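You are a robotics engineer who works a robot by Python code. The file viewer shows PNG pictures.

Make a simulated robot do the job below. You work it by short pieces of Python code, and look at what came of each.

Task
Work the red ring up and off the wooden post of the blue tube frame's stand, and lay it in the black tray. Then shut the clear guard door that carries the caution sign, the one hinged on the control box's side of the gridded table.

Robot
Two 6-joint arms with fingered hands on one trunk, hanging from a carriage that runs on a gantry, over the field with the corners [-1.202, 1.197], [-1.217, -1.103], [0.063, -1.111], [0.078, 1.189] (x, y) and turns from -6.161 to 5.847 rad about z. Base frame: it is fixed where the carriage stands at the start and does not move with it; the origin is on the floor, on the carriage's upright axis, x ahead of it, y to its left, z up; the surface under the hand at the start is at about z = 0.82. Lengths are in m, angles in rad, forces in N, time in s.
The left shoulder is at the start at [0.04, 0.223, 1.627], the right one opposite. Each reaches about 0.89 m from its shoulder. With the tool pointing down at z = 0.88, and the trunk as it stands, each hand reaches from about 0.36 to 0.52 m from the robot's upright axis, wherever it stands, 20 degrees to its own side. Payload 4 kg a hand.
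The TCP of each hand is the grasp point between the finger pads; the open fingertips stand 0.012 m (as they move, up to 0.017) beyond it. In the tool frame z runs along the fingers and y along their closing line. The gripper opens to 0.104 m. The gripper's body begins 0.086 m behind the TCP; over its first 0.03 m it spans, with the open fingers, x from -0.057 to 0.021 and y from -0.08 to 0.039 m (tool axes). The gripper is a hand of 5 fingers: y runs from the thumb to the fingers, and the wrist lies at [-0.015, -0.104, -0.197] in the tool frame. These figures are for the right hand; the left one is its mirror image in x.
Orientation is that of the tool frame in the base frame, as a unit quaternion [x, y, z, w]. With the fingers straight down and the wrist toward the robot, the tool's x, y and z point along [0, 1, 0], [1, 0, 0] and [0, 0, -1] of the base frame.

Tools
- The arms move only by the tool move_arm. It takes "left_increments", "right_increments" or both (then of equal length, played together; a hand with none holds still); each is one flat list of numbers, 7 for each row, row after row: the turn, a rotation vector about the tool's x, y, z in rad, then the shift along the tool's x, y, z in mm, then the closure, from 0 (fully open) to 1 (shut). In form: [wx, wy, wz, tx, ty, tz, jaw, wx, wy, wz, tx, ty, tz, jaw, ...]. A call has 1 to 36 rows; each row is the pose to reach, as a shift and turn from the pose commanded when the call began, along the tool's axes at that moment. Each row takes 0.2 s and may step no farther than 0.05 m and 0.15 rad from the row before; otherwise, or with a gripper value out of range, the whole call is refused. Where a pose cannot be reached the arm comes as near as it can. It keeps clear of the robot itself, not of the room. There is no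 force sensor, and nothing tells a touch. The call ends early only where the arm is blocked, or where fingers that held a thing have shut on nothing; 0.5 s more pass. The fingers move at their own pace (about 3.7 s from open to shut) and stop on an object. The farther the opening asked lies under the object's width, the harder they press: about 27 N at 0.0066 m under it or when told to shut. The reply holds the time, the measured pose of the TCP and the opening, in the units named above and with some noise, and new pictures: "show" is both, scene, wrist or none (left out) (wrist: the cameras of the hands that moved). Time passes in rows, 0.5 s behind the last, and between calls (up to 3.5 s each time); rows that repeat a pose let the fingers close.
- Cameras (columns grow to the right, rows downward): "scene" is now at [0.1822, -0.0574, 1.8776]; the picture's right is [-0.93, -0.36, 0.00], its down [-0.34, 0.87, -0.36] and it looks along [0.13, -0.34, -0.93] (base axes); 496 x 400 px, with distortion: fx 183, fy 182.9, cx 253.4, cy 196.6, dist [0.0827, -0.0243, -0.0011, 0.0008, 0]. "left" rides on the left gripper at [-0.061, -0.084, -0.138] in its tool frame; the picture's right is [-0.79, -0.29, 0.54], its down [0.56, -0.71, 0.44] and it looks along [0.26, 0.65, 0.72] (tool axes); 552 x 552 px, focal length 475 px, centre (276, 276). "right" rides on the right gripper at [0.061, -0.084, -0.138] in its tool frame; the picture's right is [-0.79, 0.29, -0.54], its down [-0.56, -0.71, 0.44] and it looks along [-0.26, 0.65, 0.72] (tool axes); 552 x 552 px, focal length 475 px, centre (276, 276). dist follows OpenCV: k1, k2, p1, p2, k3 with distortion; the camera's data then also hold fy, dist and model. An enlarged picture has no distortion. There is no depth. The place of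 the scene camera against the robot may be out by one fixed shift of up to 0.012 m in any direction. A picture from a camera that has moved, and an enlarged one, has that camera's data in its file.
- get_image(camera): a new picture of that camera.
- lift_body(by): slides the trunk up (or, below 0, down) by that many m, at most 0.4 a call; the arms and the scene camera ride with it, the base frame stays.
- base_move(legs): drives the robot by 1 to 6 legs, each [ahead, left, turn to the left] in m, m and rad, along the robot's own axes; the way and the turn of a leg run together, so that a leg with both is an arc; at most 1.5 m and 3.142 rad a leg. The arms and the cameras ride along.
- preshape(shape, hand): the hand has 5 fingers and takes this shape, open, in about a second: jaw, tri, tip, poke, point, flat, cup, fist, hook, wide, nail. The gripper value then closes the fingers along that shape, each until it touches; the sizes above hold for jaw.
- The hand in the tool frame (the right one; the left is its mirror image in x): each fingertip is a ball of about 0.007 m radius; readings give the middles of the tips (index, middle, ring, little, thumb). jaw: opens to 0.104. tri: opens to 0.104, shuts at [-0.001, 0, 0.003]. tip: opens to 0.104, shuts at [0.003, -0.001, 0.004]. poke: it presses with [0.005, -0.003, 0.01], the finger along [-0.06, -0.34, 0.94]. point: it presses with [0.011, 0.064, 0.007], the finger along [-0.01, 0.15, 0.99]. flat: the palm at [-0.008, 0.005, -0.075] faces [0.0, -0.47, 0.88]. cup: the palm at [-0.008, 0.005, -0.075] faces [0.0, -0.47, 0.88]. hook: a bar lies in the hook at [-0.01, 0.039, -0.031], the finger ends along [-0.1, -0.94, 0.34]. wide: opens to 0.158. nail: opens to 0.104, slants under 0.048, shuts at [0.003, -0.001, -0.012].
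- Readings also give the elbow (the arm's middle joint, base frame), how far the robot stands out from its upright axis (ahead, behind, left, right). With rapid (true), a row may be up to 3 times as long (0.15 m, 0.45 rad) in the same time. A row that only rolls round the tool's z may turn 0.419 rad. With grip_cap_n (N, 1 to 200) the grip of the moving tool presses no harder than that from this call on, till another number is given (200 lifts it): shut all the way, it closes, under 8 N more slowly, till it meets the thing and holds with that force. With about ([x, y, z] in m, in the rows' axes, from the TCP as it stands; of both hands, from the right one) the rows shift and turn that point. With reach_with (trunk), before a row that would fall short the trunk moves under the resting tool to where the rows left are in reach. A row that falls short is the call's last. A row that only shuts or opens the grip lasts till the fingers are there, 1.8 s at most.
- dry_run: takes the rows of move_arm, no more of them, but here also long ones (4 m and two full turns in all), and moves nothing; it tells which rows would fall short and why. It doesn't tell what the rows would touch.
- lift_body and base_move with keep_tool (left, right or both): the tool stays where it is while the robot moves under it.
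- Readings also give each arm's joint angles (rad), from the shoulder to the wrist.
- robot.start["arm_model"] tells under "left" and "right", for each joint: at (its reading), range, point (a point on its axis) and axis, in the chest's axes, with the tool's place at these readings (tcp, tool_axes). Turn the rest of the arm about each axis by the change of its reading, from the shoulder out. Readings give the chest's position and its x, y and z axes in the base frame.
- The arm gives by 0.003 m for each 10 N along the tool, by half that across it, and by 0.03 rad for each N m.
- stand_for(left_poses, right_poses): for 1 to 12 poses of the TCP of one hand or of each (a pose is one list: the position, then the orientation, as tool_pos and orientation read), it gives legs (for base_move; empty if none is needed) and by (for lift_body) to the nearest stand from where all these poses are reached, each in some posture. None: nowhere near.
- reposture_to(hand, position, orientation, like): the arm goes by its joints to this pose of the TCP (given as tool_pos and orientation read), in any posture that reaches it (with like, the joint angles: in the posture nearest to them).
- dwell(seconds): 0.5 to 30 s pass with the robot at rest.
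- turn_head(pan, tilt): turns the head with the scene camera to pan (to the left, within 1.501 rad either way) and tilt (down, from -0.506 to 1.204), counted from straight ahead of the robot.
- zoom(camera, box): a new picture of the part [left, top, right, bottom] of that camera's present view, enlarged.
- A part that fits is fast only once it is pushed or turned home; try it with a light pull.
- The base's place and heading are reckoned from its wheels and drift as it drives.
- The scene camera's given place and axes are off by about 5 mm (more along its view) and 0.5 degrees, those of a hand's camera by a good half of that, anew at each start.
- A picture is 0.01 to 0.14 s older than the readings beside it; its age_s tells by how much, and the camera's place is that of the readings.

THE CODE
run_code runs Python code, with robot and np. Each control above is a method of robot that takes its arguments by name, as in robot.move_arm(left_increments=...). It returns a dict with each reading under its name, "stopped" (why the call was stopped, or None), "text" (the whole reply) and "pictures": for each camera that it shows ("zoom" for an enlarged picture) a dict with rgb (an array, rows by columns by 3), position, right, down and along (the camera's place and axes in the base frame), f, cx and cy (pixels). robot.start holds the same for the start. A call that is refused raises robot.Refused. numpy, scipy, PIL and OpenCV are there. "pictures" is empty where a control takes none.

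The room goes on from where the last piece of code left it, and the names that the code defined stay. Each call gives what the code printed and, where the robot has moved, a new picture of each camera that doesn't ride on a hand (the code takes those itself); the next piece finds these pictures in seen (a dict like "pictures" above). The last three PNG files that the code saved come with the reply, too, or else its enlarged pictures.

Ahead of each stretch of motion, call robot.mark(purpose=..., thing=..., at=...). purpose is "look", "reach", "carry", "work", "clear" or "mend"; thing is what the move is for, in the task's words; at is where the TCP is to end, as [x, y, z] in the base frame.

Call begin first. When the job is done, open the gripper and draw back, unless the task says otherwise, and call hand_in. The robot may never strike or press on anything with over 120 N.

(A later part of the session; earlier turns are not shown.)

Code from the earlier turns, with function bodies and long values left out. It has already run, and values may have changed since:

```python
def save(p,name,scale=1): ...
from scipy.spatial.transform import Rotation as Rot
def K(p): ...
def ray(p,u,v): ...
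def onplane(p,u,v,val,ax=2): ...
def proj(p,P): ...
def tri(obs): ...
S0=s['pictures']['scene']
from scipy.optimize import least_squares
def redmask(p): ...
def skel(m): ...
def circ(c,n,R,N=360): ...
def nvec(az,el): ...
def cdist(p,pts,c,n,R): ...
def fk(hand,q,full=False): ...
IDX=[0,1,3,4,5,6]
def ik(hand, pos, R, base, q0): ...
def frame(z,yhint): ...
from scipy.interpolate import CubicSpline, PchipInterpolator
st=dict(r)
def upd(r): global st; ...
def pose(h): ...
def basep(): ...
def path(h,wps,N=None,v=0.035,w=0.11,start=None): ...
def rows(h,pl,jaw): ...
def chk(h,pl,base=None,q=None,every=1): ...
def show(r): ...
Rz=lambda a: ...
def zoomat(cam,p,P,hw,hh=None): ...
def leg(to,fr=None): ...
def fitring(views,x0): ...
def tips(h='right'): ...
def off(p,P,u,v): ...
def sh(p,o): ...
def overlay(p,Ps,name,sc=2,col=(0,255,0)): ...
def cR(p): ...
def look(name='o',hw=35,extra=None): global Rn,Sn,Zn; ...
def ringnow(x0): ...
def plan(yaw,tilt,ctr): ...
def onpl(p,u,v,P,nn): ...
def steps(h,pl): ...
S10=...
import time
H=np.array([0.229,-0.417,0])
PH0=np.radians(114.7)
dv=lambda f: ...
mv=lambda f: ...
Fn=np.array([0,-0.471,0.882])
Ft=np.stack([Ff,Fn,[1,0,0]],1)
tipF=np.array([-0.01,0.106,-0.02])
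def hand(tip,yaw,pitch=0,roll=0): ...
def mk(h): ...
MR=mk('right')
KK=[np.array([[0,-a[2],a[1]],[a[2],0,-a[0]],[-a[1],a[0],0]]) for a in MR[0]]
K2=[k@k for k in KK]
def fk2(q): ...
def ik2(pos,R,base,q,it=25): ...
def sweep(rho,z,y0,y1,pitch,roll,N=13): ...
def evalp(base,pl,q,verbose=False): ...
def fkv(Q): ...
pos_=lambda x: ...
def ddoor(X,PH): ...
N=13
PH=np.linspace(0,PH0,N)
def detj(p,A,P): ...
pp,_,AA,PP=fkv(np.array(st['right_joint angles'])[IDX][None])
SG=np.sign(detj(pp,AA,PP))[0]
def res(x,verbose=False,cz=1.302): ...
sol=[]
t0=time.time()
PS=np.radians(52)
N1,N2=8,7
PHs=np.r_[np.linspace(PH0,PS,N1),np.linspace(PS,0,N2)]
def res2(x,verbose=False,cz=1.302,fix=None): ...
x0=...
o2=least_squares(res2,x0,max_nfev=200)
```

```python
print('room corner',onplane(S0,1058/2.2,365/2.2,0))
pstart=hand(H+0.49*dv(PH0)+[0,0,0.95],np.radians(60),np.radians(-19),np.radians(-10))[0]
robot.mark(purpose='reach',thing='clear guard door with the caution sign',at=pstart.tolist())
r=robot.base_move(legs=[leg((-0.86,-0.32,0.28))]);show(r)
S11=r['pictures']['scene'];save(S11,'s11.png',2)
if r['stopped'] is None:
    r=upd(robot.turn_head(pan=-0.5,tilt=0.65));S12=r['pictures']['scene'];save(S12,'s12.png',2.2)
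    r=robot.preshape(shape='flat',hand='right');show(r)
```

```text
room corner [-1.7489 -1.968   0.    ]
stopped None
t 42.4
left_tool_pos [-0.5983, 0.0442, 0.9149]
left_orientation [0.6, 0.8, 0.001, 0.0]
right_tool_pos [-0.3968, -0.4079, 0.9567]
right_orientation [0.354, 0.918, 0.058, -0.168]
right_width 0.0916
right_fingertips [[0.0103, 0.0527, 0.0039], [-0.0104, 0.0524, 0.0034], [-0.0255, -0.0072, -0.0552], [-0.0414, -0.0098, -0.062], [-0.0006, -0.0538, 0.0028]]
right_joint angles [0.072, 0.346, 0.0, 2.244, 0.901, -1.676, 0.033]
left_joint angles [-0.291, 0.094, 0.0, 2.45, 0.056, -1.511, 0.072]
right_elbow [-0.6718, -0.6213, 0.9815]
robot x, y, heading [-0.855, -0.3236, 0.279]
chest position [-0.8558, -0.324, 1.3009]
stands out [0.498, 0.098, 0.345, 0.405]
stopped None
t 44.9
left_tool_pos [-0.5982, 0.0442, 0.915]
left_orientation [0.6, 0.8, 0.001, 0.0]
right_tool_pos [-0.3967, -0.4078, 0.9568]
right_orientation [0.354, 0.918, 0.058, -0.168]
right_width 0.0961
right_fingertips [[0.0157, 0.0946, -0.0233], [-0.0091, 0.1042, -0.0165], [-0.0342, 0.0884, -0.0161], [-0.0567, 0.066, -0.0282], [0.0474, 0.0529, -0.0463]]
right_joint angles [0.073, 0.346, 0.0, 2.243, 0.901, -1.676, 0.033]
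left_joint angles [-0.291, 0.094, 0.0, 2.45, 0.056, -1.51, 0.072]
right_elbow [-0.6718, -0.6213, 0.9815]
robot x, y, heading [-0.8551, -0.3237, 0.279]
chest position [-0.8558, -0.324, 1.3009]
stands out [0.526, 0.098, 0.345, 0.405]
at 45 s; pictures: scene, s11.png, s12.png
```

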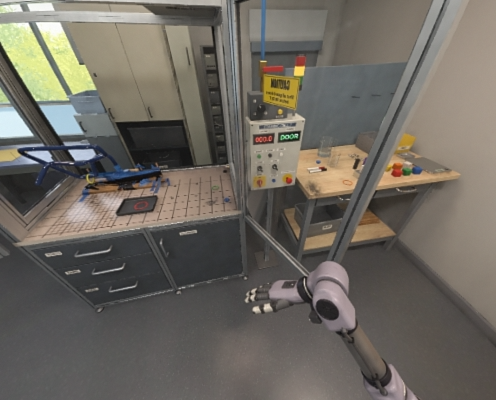

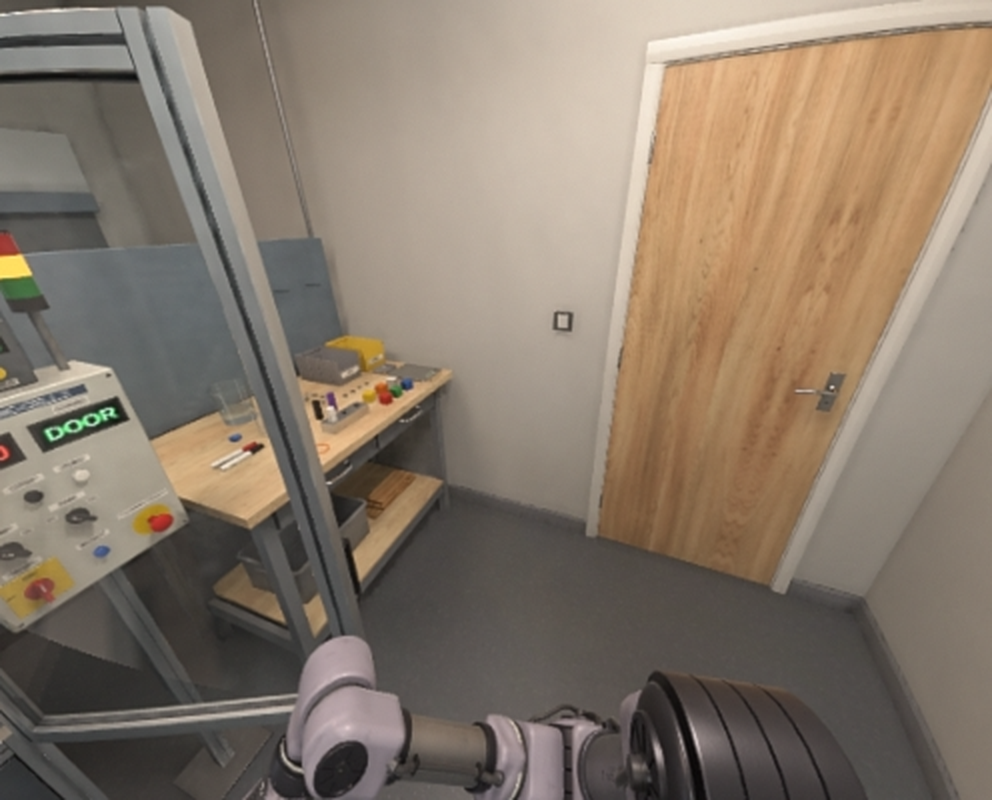

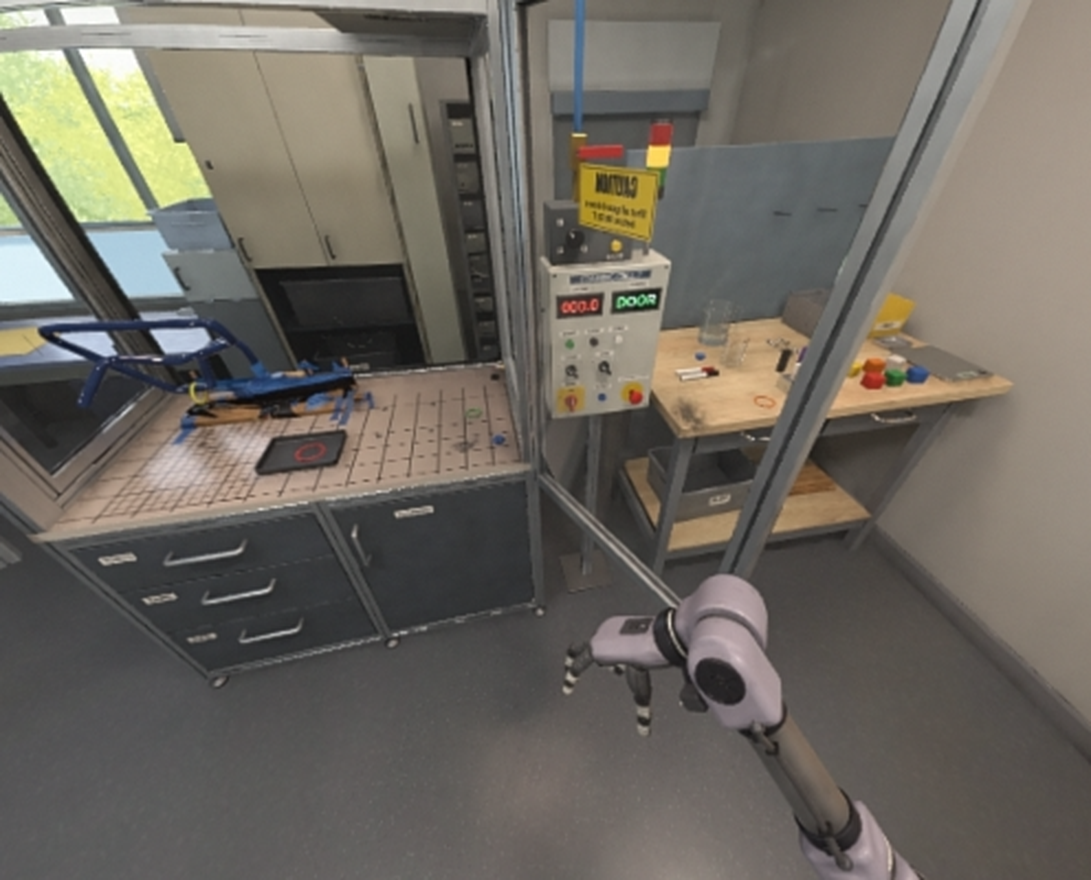

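```python
def doorlines(f,H_=None):
    H_=H if H_ is None else H_;L=[]
    for a in (0.005,0.583):
        for b in (0,-0.03): L+=[H_+a*dv(f)+b*mv(f)+[0,0,z] for z in np.linspace(0.815,1.745,14)]
    for z in (0.815,1.745): L+=[H_+a*dv(f)-0.03*mv(f)+[0,0,z] for a in np.linspace(0.005,0.583,10)]
    return np.array(L)
S13=robot.get_image(camera='scene')['pictures']['scene']
Z13=robot.zoom(camera='scene',box=[220,180,400,325])['pictures']['zoom']
fr=np.array([[0.259,y,0.819] for y in np.linspace(-0.39,0.72,10)])
overlay(Z13,np.vstack([doorlines(PH0),tips(),fr]),'o1.png',2);overlay(S11,doorlines(PH0),'o2.png',2)
print('sign',tri([(S10,777/2.2,352/2.2),(S12,581/2.2,221/2.2)]),tri([(S10,905/2.2,290/2.2),(S12,659/2.2,169/2.2)]))
tipF=np.array([-0.009,0.104,-0.0165])
HS=np.array([[-0.009,0.104,-0.0165,0.012],[0.016,0.1,-0.023,0.012],[-0.034,0.095,-0.016,0.012],[-0.057,0.07,-0.028,0.012],[0.047,0.053,-0.046,0.015],[-0.015,0.05,-0.055,0.045],[-0.015,-0.01,-0.09,0.05],[-0.015,-0.06,-0.15,0.045],[0.061,-0.084,-0.138,0.035],[-0.015,-0.104,-0.197,0.06],[-0.06,-0.104,-0.197,0.05]])
def body(Q,base):
    Rb=Rz(base[2]);o=np.array([base[0],base[1],base[3]]);p,R,A,P=fkv(Q);dj=detj(p,A,P)*SG;p=p@Rb.T+o;R=Rb@R;P=P@Rb.T+o
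    X=p[:,None]+np.einsum('nij,kj->nki',R,HS[:,:3]);rad=np.r_[HS[:,3],0.09,0.055,0.07]
    X=np.concatenate([X,P[:,4:5],(P[:,4:5]+P[:,2:3])/2,P[:,2:3]],1);return p,R,P,dj,X,rad
B1=basep();qs=np.array(st['right_joint angles'])[IDX]
Q1=o2.x[8:].reshape(-1,6)
pE,RE=hand(H+0.50*dv(PH0)+0.025*mv(PH0)+[0,0,0.945],np.radians(58),np.radians(-22),np.radians(-12))
qe,e,_=ik2(pE,RE,B1,Q1[0]);print(qe,e)
NA=14
def res3(x,verbose=False):
    Q=np.vstack([qs,x.reshape(-1,6),qe]);p,R,P,dj,X,rad=body(Q,B1)
    cl=ddoor(X,np.full(X.shape[:2],PH0))-rad
    need=np.r_[0.03,0.04,np.full(NA-5,0.05),0.04,0.03,0.0][:,None]
    lo=MR[5][:,0]+0.1;hi=MR[5][:,1]-0.1;lo[1]=0.2
    dR=Rot.from_matrix(R[1:]@R[:-1].transpose(0,2,1)).as_rotvec()
    if verbose:
        e=Rot.from_matrix(R@Ft).as_euler('ZYX',degrees=True)
        for i in range(NA): print(X[i,0].round(2),Q[i].round(2),e[i].round(),'det %.3f clr %.3f'%(dj[i],cl[i].min()),cl[i].argmin(),'wr',P[i,4].round(2))
    return np.concatenate([100*pos_(need-cl).ravel(),30*pos_(lo-Q).ravel(),30*pos_(Q-hi).ravel(),300*pos_(0.014-dj),np.diff(Q,axis=0).ravel(),2*np.diff(Q,2,axis=0).ravel(),5*np.diff(p,axis=0).ravel(),10*np.diff(p,2,axis=0).ravel(),1.5*dR.ravel()])
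x0=np.linspace(qs,qe,NA);x0[:,0]-=0.5*np.sin(np.linspace(0,np.pi,NA))
o3=least_squares(res3,x0[1:-1].ravel(),max_nfev=200);print(o3.cost);_=res3(o3.x,True)
```

```text
sign (array([ 0.0689, -0.4856,  1.473 ]), [0.002, 0.002]) (array([-0.063 , -0.5433,  1.5473]), [0.0009, 0.0009])
[ 0.3571  0.9825  0.9543  2.0251 -1.6824 -0.0882] 3.713319953290471e-06
1.4972851850631574
[-0.32 -0.34  0.97] [ 0.07  0.35  2.24  0.9  -1.68  0.03] [ 59.  27. -67.] det 0.015 clr 0.054 10 wr [-0.4  -0.54  1.14]
[-0.35 -0.35  0.93] [-0.03  0.43  2.23  1.   -1.62  0.04] [ 63.  30. -62.] det 0.015 clr 0.051 10 wr [-0.41 -0.55  1.11]
[-0.38 -0.37  0.89] [-0.13  0.51  2.21  1.1  -1.56  0.03] [ 67.  32. -55.] det 0.016 clr 0.050 11 wr [-0.43 -0.57  1.08]
[-0.42 -0.39  0.86] [-0.21  0.58  2.18  1.2  -1.51  0.02] [ 72.  34. -49.] det 0.016 clr 0.050 11 wr [-0.44 -0.59  1.05]
[-0.45 -0.41  0.83] [-0.28  0.66  2.12  1.31 -1.47 -0.  ] [ 76.  36. -41.] det 0.017 clr 0.050 11 wr [-0.44 -0.62  1.02]
[-0.47 -0.44  0.81] [-0.33  0.73  2.04  1.42 -1.45 -0.03] [ 81.  37. -33.] det 0.018 clr 0.050 11 wr [-0.45 -0.64  0.99]
[-0.49 -0.47  0.79] [-0.35  0.79  1.95  1.54 -1.46 -0.07] [ 85.  38. -25.] det 0.020 clr 0.050 11 wr [-0.45 -0.67  0.97]
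[-0.5  -0.5   0.78] [-0.34  0.85  1.83  1.66 -1.5  -0.11] [ 89.  38. -18.] det 0.022 clr 0.054 11 wr [-0.44 -0.71  0.96]
[-0.5  -0.54  0.78] [-0.32  0.9   1.7   1.77 -1.57 -0.15] [ 91.  37. -11.] det 0.023 clr 0.066 11 wr [-0.43 -0.75  0.95]
[-0.49 -0.57  0.79] [-0.28  0.95  1.57  1.87 -1.64 -0.17] [92. 36. -5.] det 0.024 clr 0.087 11 wr [-0.42 -0.79  0.95]
[-0.47 -0.6   0.81] [-0.22  0.99  1.42  1.95 -1.72 -0.18] [91. 35. -1.] det 0.025 clr 0.107 5 wr [-0.4  -0.82  0.95]
[-0.43 -0.63  0.83] [-0.11  1.01  1.28  2.01 -1.79 -0.17] [87. 33.  1.] det 0.024 clr 0.077 5 wr [-0.38 -0.86  0.97]
[-0.35 -0.64  0.87] [ 0.07  1.02  1.13  2.04 -1.8  -0.13] [77. 30. -3.] det 0.022 clr 0.029 1 wr [-0.35 -0.88  1.01]
[-0.21 -0.65  0.94] [ 0.36  0.98  0.95  2.03 -1.68 -0.09] [ 58.  22. -12.] det 0.021 clr 0.025 1 wr [-0.29 -0.89  1.05]
at 45 s; pictures: o1.png, o2.png
```

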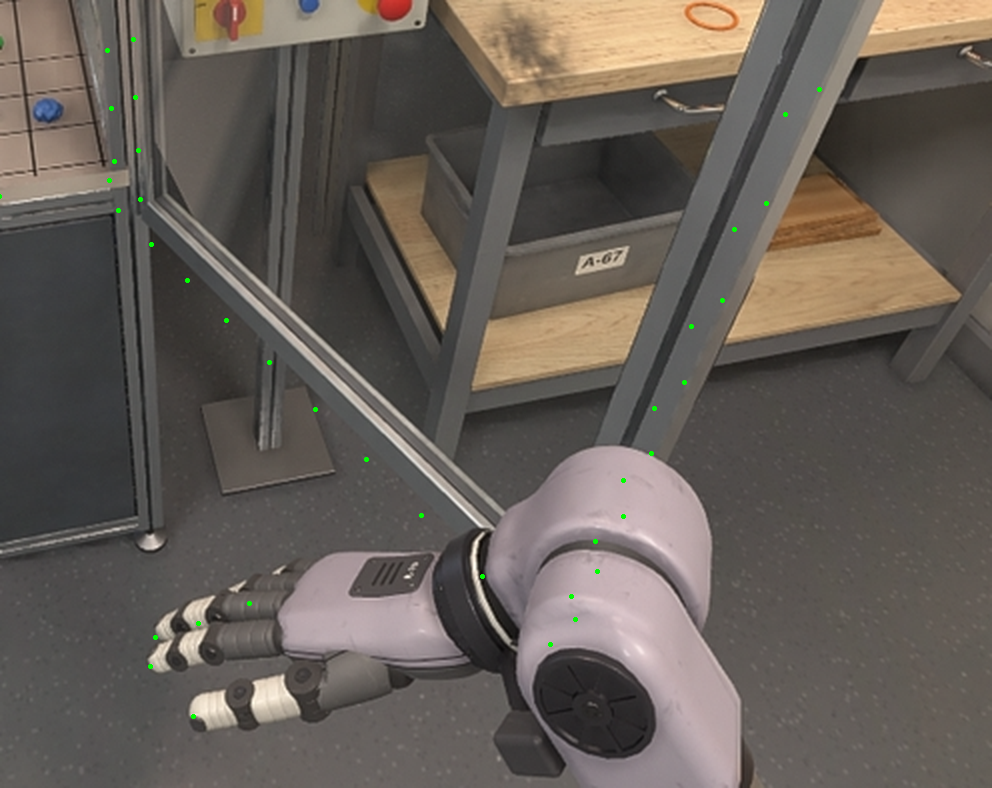

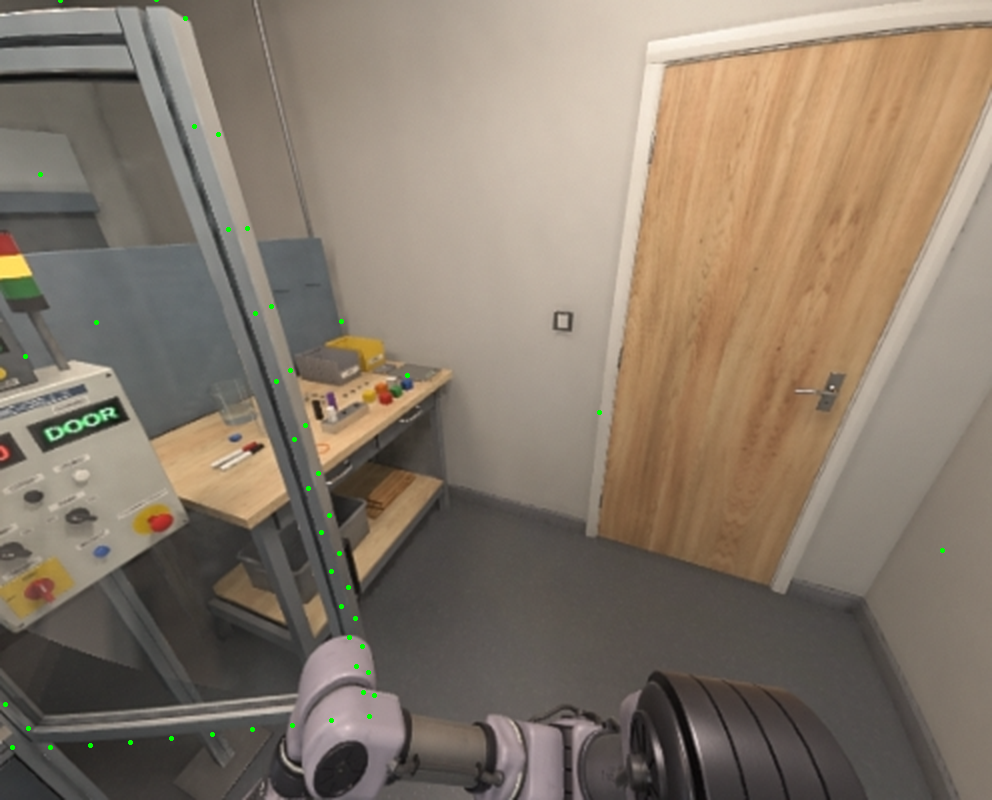

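```python
NA=9;UU=np.linspace(0,1,41);Bm=CubicSpline(np.linspace(0,1,NA),np.eye(NA),bc_type='natural')(UU)
pE,RE=hand(H+0.50*dv(PH0)+0.03*mv(PH0)+[0,0,0.945],np.radians(58),np.radians(-22),np.radians(-12))
qe,e,_=ik2(pE,RE,B1,Q1[0]);print(qe,e)
def dhandle(X,f):
    c_=H+0.566*dv(f)+0.033*mv(f);return np.sqrt(((X[...,:2]-c_[:2])**2).sum(-1)+(pos_(1.04-X[...,2])+pos_(X[...,2]-1.17))**2)-0.012
def res3(x,verbose=False):
    Q=Bm@np.vstack([qs,x.reshape(-1,6),qe]);p,R,P,dj,X,rad=body(Q,B1)
    cl=np.minimum(ddoor(X,np.full(X.shape[:2],PH0))-0.015,dhandle(X,PH0))-rad
    need=np.interp(UU,[0,0.15,0.8,0.93,1],[0.03,0.05,0.05,0.035,0.01])[:,None]
    lo=MR[5][:,0]+0.1;hi=MR[5][:,1]-0.1;lo[1]=0.2
    dR=Rot.from_matrix(R[1:]@R[:-1].transpose(0,2,1)).as_rotvec()
    if verbose:
        e=Rot.from_matrix(R@Ft).as_euler('ZYX',degrees=True)
        for i in range(0,len(Q),2): print(X[i,0].round(2),Q[i].round(2),e[i].round(),'det %.3f clr %.3f'%(dj[i],cl[i].min()),cl[i].argmin(),'wr',P[i,4].round(2))
    return np.concatenate([60*pos_(need-cl).ravel(),30*pos_(lo-Q).ravel(),30*pos_(Q-hi).ravel(),200*pos_(0.012-dj),10*pos_(0.86-X[:,0,2]),1.5*np.diff(Q,axis=0).ravel(),6*np.diff(Q,2,axis=0).ravel(),15*np.diff(p,axis=0).ravel(),50*np.diff(p,2,axis=0).ravel(),3*dR.ravel()])
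x0=np.linspace(qs,qe,NA);x0[:,0]-=0.55*np.sin(np.linspace(0,np.pi,NA));x0[:,1]+=0.3*np.sin(np.linspace(0,np.pi,NA))
o3=least_squares(res3,x0[1:-1].ravel(),max_nfev=300);print(o3.cost);_=res3(o3.x,True)
def jpath(Qk,base,N):
    cs=CubicSpline(np.linspace(0,1,len(Qk)),Qk,bc_type='natural')
    k=np.arange(N)+.5;sp=np.minimum(1,np.minimum(k+.3,N-k+.3)/2.5);u=np.cumsum(sp)/sp.sum()
    p,R=body(cs(u),base)[:2];return list(zip(p,R))
plA=jpath(np.vstack([qs,o3.x.reshape(-1,6),qe]),B1,22);print(steps('right',plA))
print(robot.dry_run(right_increments=rows('right',plA,0))['text'])
```

```text
[ 0.3891  0.9744  0.9137  2.0012 -1.7071 -0.1018] 2.0557301123039894e-05
2.035516762496378
[-0.32 -0.34  0.97] [ 0.07  0.35  2.24  0.9  -1.68  0.03] [ 59.  27. -67.] det 0.015 clr 0.039 10 wr [-0.4  -0.54  1.14]
[-0.34 -0.35  0.95] [-0.05  0.44  2.26  0.98 -1.52  0.04] [ 59.  25. -64.] det 0.015 clr 0.040 10 wr [-0.42 -0.56  1.11]
[-0.36 -0.36  0.93] [-0.17  0.54  2.27  1.07 -1.37  0.04] [ 61.  24. -61.] det 0.014 clr 0.045 11 wr [-0.44 -0.57  1.08]
[-0.38 -0.37  0.91] [-0.27  0.64  2.26  1.18 -1.23  0.02] [ 62.  23. -57.] det 0.013 clr 0.049 11 wr [-0.45 -0.59  1.06]
[-0.4  -0.39  0.89] [-0.35  0.74  2.22  1.31 -1.11 -0.01] [ 64.  23. -52.] det 0.013 clr 0.050 11 wr [-0.46 -0.62  1.04]
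[-0.41 -0.41  0.88] [-0.4   0.84  2.16  1.47 -1.02 -0.07] [ 65.  23. -47.] det 0.012 clr 0.050 11 wr [-0.46 -0.64  1.02]
[-0.41 -0.43  0.87] [-0.44  0.94  2.09  1.64 -0.97 -0.13] [ 67.  23. -42.] det 0.012 clr 0.049 11 wr [-0.46 -0.67  1.01]
[-0.42 -0.46  0.86] [-0.46  1.02  2.01  1.82 -0.96 -0.21] [ 68.  24. -37.] det 0.012 clr 0.050 11 wr [-0.46 -0.69  1.  ]
[-0.42 -0.49  0.86] [-0.46  1.1   1.92  1.98 -1.   -0.27] [ 70.  25. -33.] det 0.013 clr 0.053 11 wr [-0.45 -0.72  1.  ]
[-0.42 -0.52  0.86] [-0.46  1.16  1.82  2.11 -1.07 -0.33] [ 71.  26. -28.] det 0.014 clr 0.063 11 wr [-0.44 -0.75  1.  ]
[-0.42 -0.55  0.86] [-0.45  1.21  1.71  2.22 -1.15 -0.37] [ 72.  27. -24.] det 0.015 clr 0.061 5 wr [-0.43 -0.79  1.  ]
[-0.41 -0.59  0.86] [-0.44  1.23  1.59  2.29 -1.24 -0.4 ] [ 72.  28. -20.] det 0.016 clr 0.051 5 wr [-0.42 -0.82  1.  ]
[-0.4  -0.62  0.86] [-0.42  1.24  1.47  2.34 -1.33 -0.41] [ 71.  29. -16.] det 0.017 clr 0.051 5 wr [-0.42 -0.86  1.  ]
[-0.39 -0.66  0.86] [-0.38  1.24  1.34  2.36 -1.4  -0.4 ] [ 68.  30. -14.] det 0.018 clr 0.057 1 wr [-0.42 -0.89  1.  ]
[-0.38 -0.69  0.86] [-0.33  1.23  1.22  2.36 -1.46 -0.37] [ 65.  31. -12.] det 0.018 clr 0.050 1 wr [-0.42 -0.92  1.  ]
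[-0.36 -0.72  0.86] [-0.25  1.21  1.12  2.32 -1.51 -0.32] [ 61.  32. -11.] det 0.018 clr 0.050 1 wr [-0.41 -0.94  1.01]
[-0.33 -0.73  0.87] [-0.14  1.17  1.04  2.27 -1.55 -0.26] [ 58.  31. -10.] det 0.018 clr 0.049 1 wr [-0.4  -0.95  1.01]
[-0.3  -0.72  0.87] [-0.01  1.13  0.98  2.2  -1.58 -0.2 ] [56. 30. -9.] det 0.018 clr 0.044 1 wr [-0.38 -0.95  1.01]
[-0.27 -0.71  0.89] [ 0.12  1.08  0.94  2.14 -1.62 -0.16] [ 55.  28. -10.] det 0.019 clr 0.040 1 wr [-0.36 -0.94  1.02]
[-0.24 -0.68  0.91] [ 0.25  1.03  0.92  2.07 -1.66 -0.13] [ 56.  25. -10.] det 0.019 clr 0.028 4 wr [-0.33 -0.92  1.03]
[-0.21 -0.65  0.95] [ 0.39  0.97  0.91  2.   -1.71 -0.1 ] [ 58.  22. -12.] det 0.020 clr 0.013 4 wr [-0.29 -0.89  1.05]
(np.float64(0.04126492121710899), 0.0827156211884929)
every row is in reach
right fingertips at the last pose, as now bent (base frame): [[-0.217, -0.652, 0.972], [-0.213, -0.653, 0.945], [-0.226, -0.67, 0.927], [-0.238, -0.7, 0.916], [-0.239, -0.676, 1.018]]
at 45 s; pictures: scene
```

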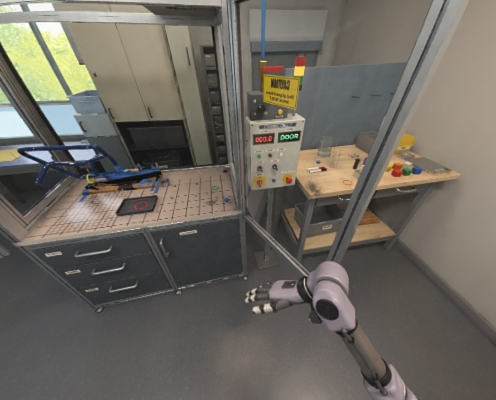

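```python
print('bench corner',onplane(S12,685/2.2,432/2.2,0.9))
robot.mark(purpose='reach',thing='clear guard door with the caution sign',at=plA[-1][0].tolist())
r=robot.move_arm(right_increments=rows('right',plA,0),grip_cap_n=200);show(r)
def look2(f,hw=60):
    global Rn,Sn,Zn
    Rn=cR(robot.get_image(camera='right')['pictures']['right']);Sn=robot.get_image(camera='scene')['pictures']['scene']
    Zn=zoomat('scene',Sn,tips()[1],hw,hw*0.8)
    C=np.vstack([tips(),doorlines(f)]);C2=C[(C-Rn['position'])@Rn['along']>0.03]
    overlay(Rn,C2,'o1.png',1.6);overlay(Zn,C,'o2.png',2)
look2(PH0)
```

```text
bench corner [ 0.2172 -0.8534  0.9   ]
stopped None
t 49.7
left_tool_pos [-0.5979, 0.0445, 0.9152]
left_orientation [0.6, 0.8, 0.001, 0.0]
right_tool_pos [-0.3107, -0.6864, 0.9746]
right_orientation [0.472, 0.672, 0.194, -0.537]
right_width 0.0
right_fingertips [[0.0151, 0.0961, -0.0232], [-0.0112, 0.1065, -0.0191], [-0.0344, 0.0969, -0.024], [-0.0584, 0.0756, -0.0351], [0.0404, 0.0566, -0.047]]
right_joint angles [0.38, 0.977, 0.0, 0.93, 2.004, -1.698, -0.091]
left_joint angles [-0.291, 0.093, 0.0, 2.45, 0.054, -1.511, 0.072]
right_elbow [-0.5794, -0.7729, 1.1371]
robot x, y, heading [-0.8551, -0.3237, 0.279]
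chest position [-0.8556, -0.3239, 1.3009]
stands out [0.538, 0.098, 0.345, 0.76]
at 50 s; pictures: scene, o1.png, o2.png
```

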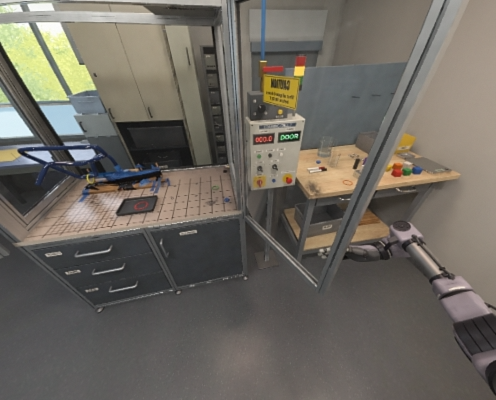

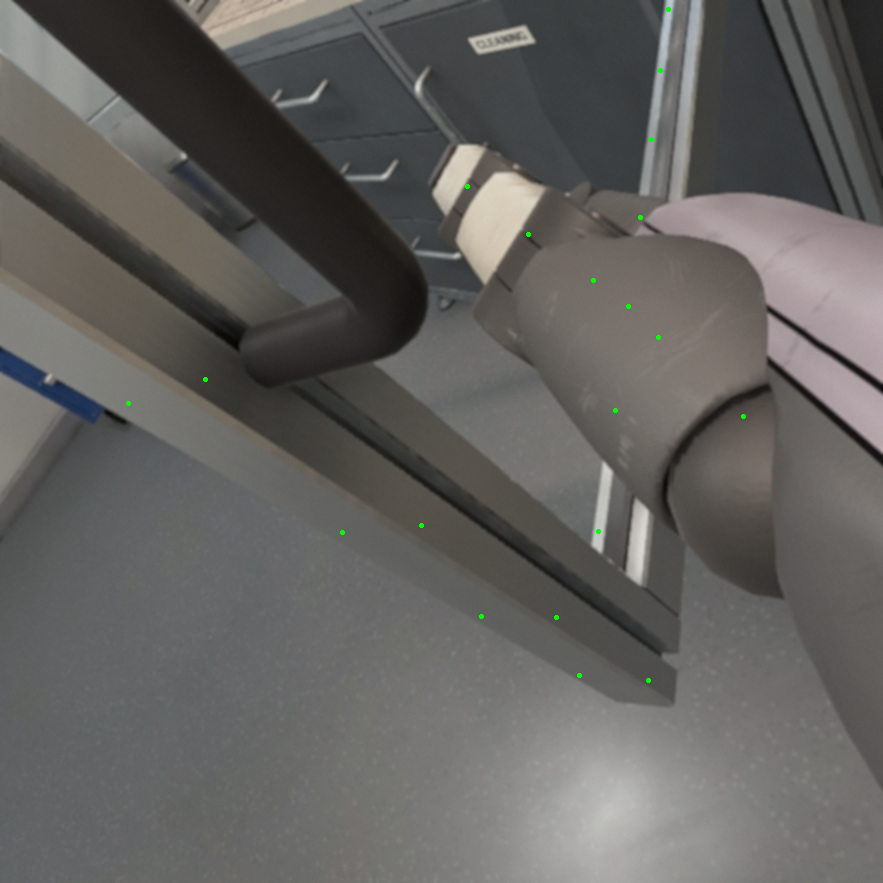

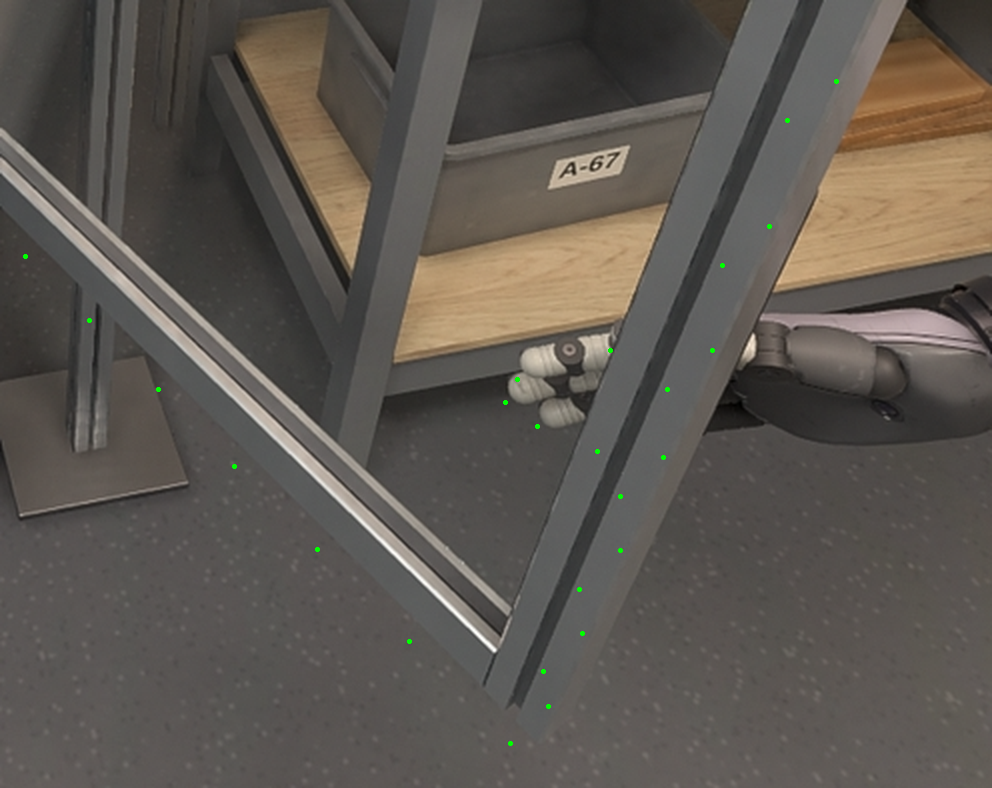

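```python
tipF=np.array([-0.0112,0.1065,-0.0191])
t0=tips()[1];f0=np.arctan2(-(t0-H)[0],(t0-H)[1]);rho0=np.linalg.norm((t0-H)[:2]);print(np.degrees(f0),rho0,t0)
e0=Rot.from_matrix(pose('right')[1]@Ft).as_euler('ZYX',degrees=True);print(e0)
kn=np.array([[52,62,6,-8,0.49,0.945],[61,68,5,-8,0.49,0.945],[70,72,5,-8,0.49,0.945],[88,74,9,-8,0.49,0.943],[106,69,17,-10,0.49,0.94],[np.degrees(f0),*e0,rho0,t0[2]]])
fi=PchipInterpolator(kn[:,0],kn[:,1:])
def dpose(fd,par):
    y,pi_,ro,rho,z=par;return hand(H+rho*dv(np.radians(fd))+[0,0,z],np.radians(y),np.radians(-pi_),np.radians(ro))
N_=32;k=np.arange(N_)+.5;sp=np.minimum(1,np.minimum((k+1.5)/8,(N_-k+.3)/7));u=np.cumsum(sp)/sp.sum()
fds=np.degrees(f0)+(52-np.degrees(f0))*u
pl=[dpose(f,fi(f)) for f in fds];print(steps('right',pl));chk('right',pl,every=5)
d=robot.dry_run(right_increments=rows('right',pl,0))['text'];print(d)
if d.startswith('every'):
    robot.mark(purpose='work',thing='shut the clear guard door with the caution sign',at=pl[-1][0].tolist())
    r=robot.move_arm(right_increments=rows('right',pl,0));show(r)
    t0=tips()[1];f1=np.arctan2(-(t0-H)[0],(t0-H)[1]);print(np.degrees(f1));look2(f1+0.01,80)
```

```text
118.38967239131358 0.5000892311133793 [-0.2109 -0.6548  0.9449]
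[ 58.0323  22.4033 -11.9386]
(np.float64(0.023191562249073518), 0.0359725885719256)
0 [-0.312 -0.682  0.974] [ 0.37  0.98  0.    0.95  2.02 -1.7  -0.09] err 0.0000 el [-0.58 -0.77  1.13] wr [-0.29 -0.89  1.05]
5 [-0.328 -0.631  0.967] [ 0.34  0.9   0.    1.05  2.03 -1.73 -0.08] err 0.0000 el [-0.58 -0.76  1.11] wr [-0.28 -0.84  1.03]
10 [-0.347 -0.536  0.961] [ 0.27  0.78  0.    1.27  2.05 -1.65 -0.01] err 0.0000 el [-0.6  -0.73  1.07] wr [-0.28 -0.75  1.01]
15 [-0.347 -0.432  0.957] [ 0.29  0.57  0.    1.38  1.93 -1.57  0.06] err 0.0000 el [-0.59 -0.67  1.03] wr [-0.28 -0.64  0.98]
20 [-0.327 -0.324  0.954] [ 0.39  0.32  0.    1.35  1.72 -1.51  0.09] err 0.0000 el [-0.58 -0.59  1.01] wr [-0.26 -0.54  0.97]
25 [-0.287 -0.217  0.954] [ 0.52  0.09  0.    1.19  1.48 -1.38  0.09] err 0.0000 el [-0.56 -0.5   1.02] wr [-0.24 -0.44  0.97]
30 [-0.258 -0.16   0.956] [ 0.62 -0.01  0.    1.04  1.37 -1.25  0.07] err 0.0000 el [-0.54 -0.46  1.04] wr [-0.23 -0.38  0.98]
31 [-0.257 -0.158  0.956] [ 0.63 -0.01  0.    1.03  1.37 -1.25  0.07] err 0.0000 el [-0.54 -0.46  1.04] wr [-0.23 -0.38  0.98]
every row is in reach
right fingertips at the last pose, as now bent (base frame): [[-0.163, -0.121, 0.973], [-0.156, -0.115, 0.948], [-0.158, -0.128, 0.924], [-0.168, -0.154, 0.903], [-0.186, -0.158, 1.004]]
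stopped None
t 56.4
left_tool_pos [-0.5982, 0.0443, 0.915]
left_orientation [0.6, 0.8, 0.001, 0.0]
right_tool_pos [-0.2545, -0.1578, 0.9573]
right_orientation [0.363, 0.673, 0.294, -0.574]
right_width 0.096
right_fingertips [[0.0151, 0.0958, -0.0246], [-0.0112, 0.1065, -0.0191], [-0.0344, 0.0969, -0.024], [-0.0584, 0.0756, -0.0351], [0.0399, 0.0569, -0.0477]]
right_joint angles [0.644, -0.012, 0.0, 1.002, 1.381, -1.244, 0.044]
left_joint angles [-0.291, 0.094, 0.0, 2.45, 0.056, -1.51, 0.072]
right_elbow [-0.5339, -0.4597, 1.044]
robot x, y, heading [-0.8551, -0.3237, 0.279]
chest position [-0.8558, -0.324, 1.3009]
stands out [0.74, 0.098, 0.345, 0.279]
51.81351823746557
at 56 s; pictures: scene, o1.png, o2.png
```

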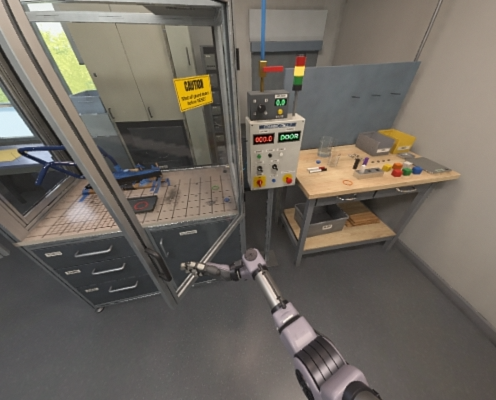

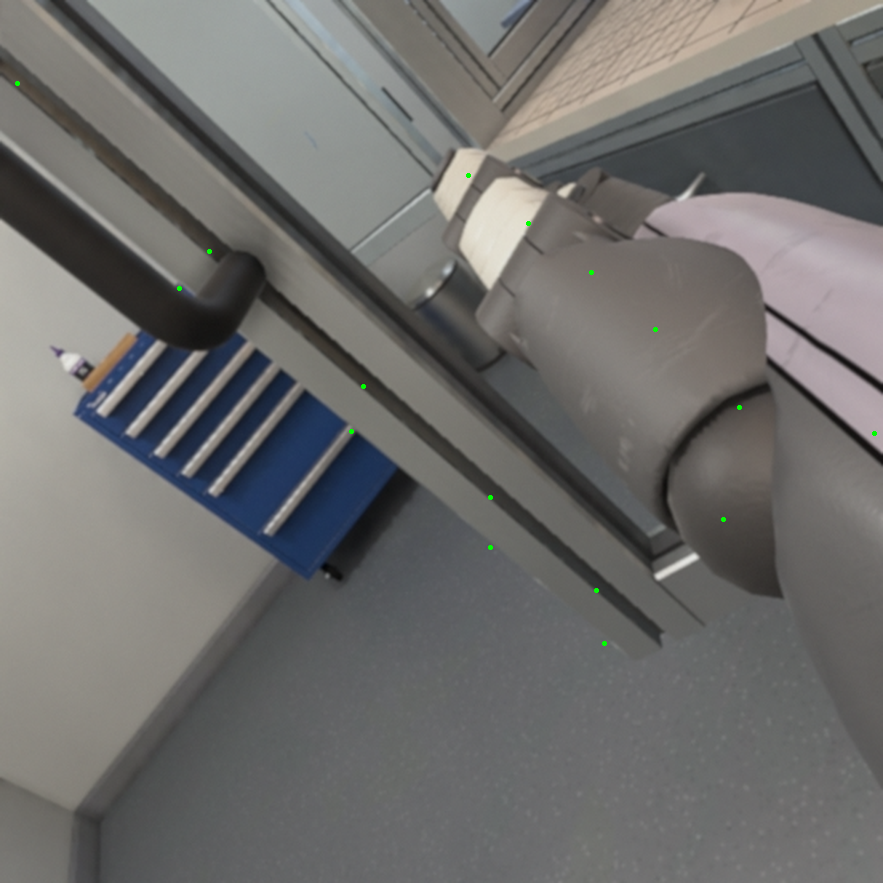

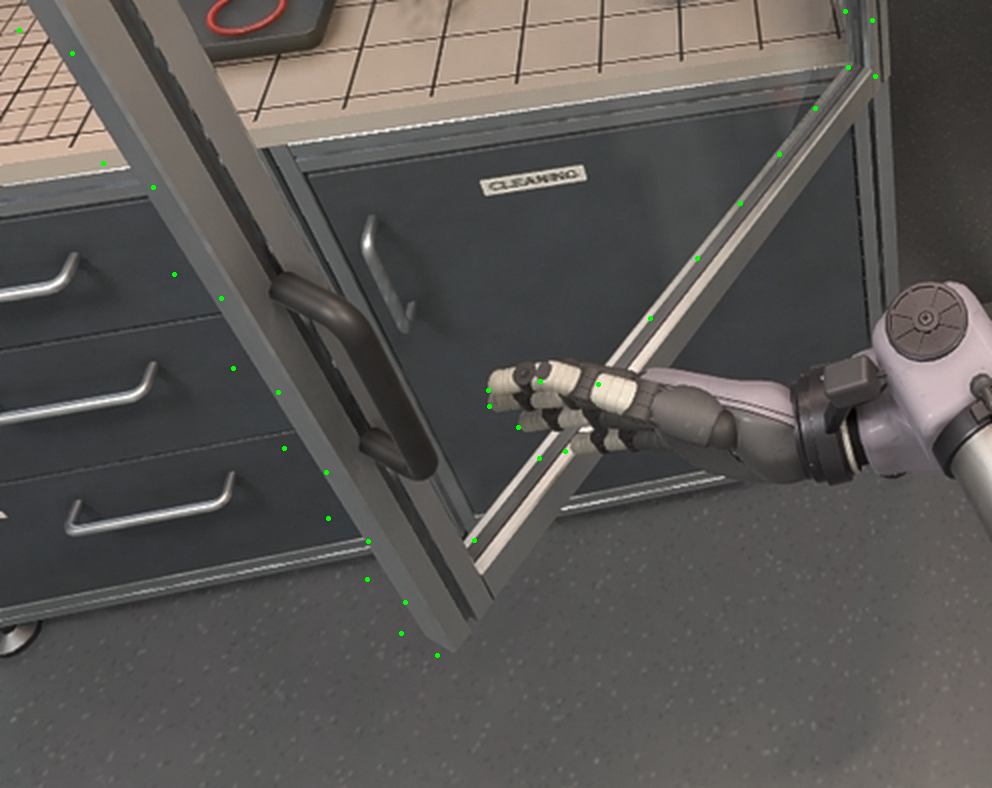

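```python
p,R=pose('right');b1=np.array(basep());q=np.array(st['right_joint angles'])[IDX]
kn2=np.array([[-2,15,1,-1,0.49,0.948],[17,33,-3,-3,0.49,0.948],[35,49,-1,-5,0.49,0.948],[52,62,6,-8,0.49,0.948]]);fi2=PchipInterpolator(kn2[:,0],kn2[:,1:])
for B2 in [(-0.57,0.09,0.15,1.301),(-0.56,0.16,0.03,1.301)]:
    print(B2);qq=q.copy()
    for a in np.linspace(0,1,6):
        bb=b1+(np.array(B2)-b1)*a;qq,e,P=ik2(p,R,bb,qq);_,_,_,dj,X,rad=body(qq[None],bb)
        hd=np.array([bb[0],bb[1],0])+Rz(bb[2])@[0.16,0,0]
        print('  ',qq.round(2),'%.4f det %.3f'%(e,dj[0]),'arm clr',(ddoor(X,np.full(X.shape[:2],f1))-rad)[0,-3:].round(2),'head',ddoor(hd,np.array(f1)).round(2))
    for f in (43,35,26,17,9,0,-2):
        qq,e,P=ik2(*dpose(f,fi2(f)),B2,qq);print('  ',f,qq.round(2),'%.4f'%e)
```

```text
(-0.57, 0.09, 0.15, 1.301)
   [ 0.64 -0.01  1.01  1.38 -1.25  0.05] 0.0000 det 0.034 arm clr [0.18 0.34 0.45] head 0.54
   [ 0.38  0.1   1.43  1.45 -1.32  0.2 ] 0.0000 det 0.039 arm clr [0.18 0.34 0.44] head 0.45
   [ 0.17  0.28  1.68  1.63 -1.31  0.24] 0.0000 det 0.034 arm clr [0.18 0.34 0.44] head 0.37
   [-0.02  0.54  1.82  1.89 -1.23  0.17] 0.0000 det 0.027 arm clr [0.18 0.34 0.45] head 0.31
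   [-0.23  0.85  1.85  2.25 -1.14 -0.06] 0.0000 det 0.021 arm clr [0.18 0.34 0.45] head 0.26
   [-0.45  1.15  1.76  2.64 -1.16 -0.42] 0.0000 det 0.018 arm clr [0.18 0.32 0.4 ] head 0.25
   43 [-0.31  0.88  1.83  2.41 -1.05 -0.21] 0.0000
   35 [-0.19  0.64  1.83  2.16 -0.98 -0.05] 0.0000
   26 [-0.06  0.4   1.78  1.87 -0.93  0.09] 0.0000
   17 [ 0.09  0.2   1.66  1.65 -0.85  0.15] 0.0000
   9 [ 0.24  0.08  1.5   1.49 -0.75  0.18] 0.0000
   0 [ 0.43 -0.01  1.26  1.36 -0.59  0.22] 0.0000
   -2 [ 0.48 -0.02  1.19  1.34 -0.55  0.22] 0.0000
(-0.56, 0.16, 0.03, 1.301)
   [ 0.64 -0.01  1.01  1.38 -1.25  0.05] 0.0000 det 0.034 arm clr [0.18 0.34 0.45] head 0.54
   [ 0.38  0.1   1.43  1.46 -1.35  0.19] 0.0000 det 0.039 arm clr [0.18 0.33 0.44] head 0.44
   [ 0.19  0.29  1.65  1.65 -1.37  0.22] 0.0000 det 0.035 arm clr [0.18 0.33 0.43] head 0.36
   [ 0.03  0.55  1.75  1.93 -1.33  0.14] 0.0000 det 0.030 arm clr [0.18 0.33 0.43] head 0.3
   [-0.11  0.82  1.72  2.23 -1.33 -0.06] 0.0000 det 0.026 arm clr [0.18 0.32 0.41] head 0.27
   [-0.23  1.03  1.58  2.47 -1.45 -0.29] 0.0000 det 0.024 arm clr [0.18 0.29 0.36] head 0.27
   43 [-0.16  0.84  1.66  2.36 -1.3  -0.17] 0.0000
   35 [-0.07  0.65  1.69  2.18 -1.19 -0.06] 0.0000
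   26 [ 0.03  0.43  1.67  1.95 -1.09  0.05] 0.0000
   17 [ 0.16  0.24  1.57  1.74 -0.98  0.1 ] 0.0000
   9 [ 0.29  0.11  1.43  1.58 -0.87  0.13] 0.0000
   0 [ 0.48  0.01  1.19  1.45 -0.71  0.15] 0.0000
   -2 [ 0.52 -0.    1.12  1.43 -0.67  0.14] 0.0000
at 56 s; pictures: none, as the robot has not moved
```

```python
B2=(-0.59,0.14,0.03,1.301)
print(ik2(*dpose(-2,fi2(-2)),B2,[0.52,0,1.12,1.43,-0.67,0.14])[:2],ik2(p,R,B2,[-0.23,1.03,1.58,2.47,-1.45,-0.29])[:2])
robot.mark(purpose='work',thing='shut the clear guard door with the caution sign',at=dpose(0,fi2(0))[0].tolist())
r=robot.base_move(legs=[leg(B2[:3])],keep_tool='right');show(r)
t0=tips()[1];f1=np.arctan2(-(t0-H)[0],(t0-H)[1]);print(np.degrees(f1),t0);look2(f1+0.01,100)
save(Sn,'s14.png',2.2);S14=Sn
```

```text
(array([ 0.6717, -0.0222,  0.8738,  1.5481, -0.6518, -0.0197]), np.float64(1.942242459214444e-06)) (array([-0.1131,  0.9253,  1.5749,  2.3573, -1.4715, -0.1834]), np.float64(1.8630239956796647e-05))
stopped None
t 67.6
left_tool_pos [-0.2473, 0.4299, 0.917]
left_orientation [0.696, 0.718, 0.0, 0.0]
right_tool_pos [-0.2553, -0.1591, 0.9568]
right_orientation [0.365, 0.674, 0.295, -0.571]
right_width 0.096
right_fingertips [[0.0151, 0.0958, -0.0246], [-0.0112, 0.1065, -0.0191], [-0.0344, 0.0969, -0.024], [-0.0584, 0.0756, -0.0351], [0.0399, 0.0569, -0.0477]]
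right_joint angles [-0.12, 0.925, 0.0, 1.58, 2.356, -1.459, -0.192]
left_joint angles [-0.291, 0.094, 0.0, 2.45, 0.056, -1.51, 0.072]
right_elbow [-0.53, -0.3553, 1.093]
robot x, y, heading [-0.59, 0.138, 0.029]
chest position [-0.5913, 0.138, 1.3004]
stands out [0.435, 0.098, 0.345, 0.586]
52.02133672612049 [-0.1556 -0.1168  0.9471]
at 68 s; pictures: scene, o1.png, o2.png, s14.png
```

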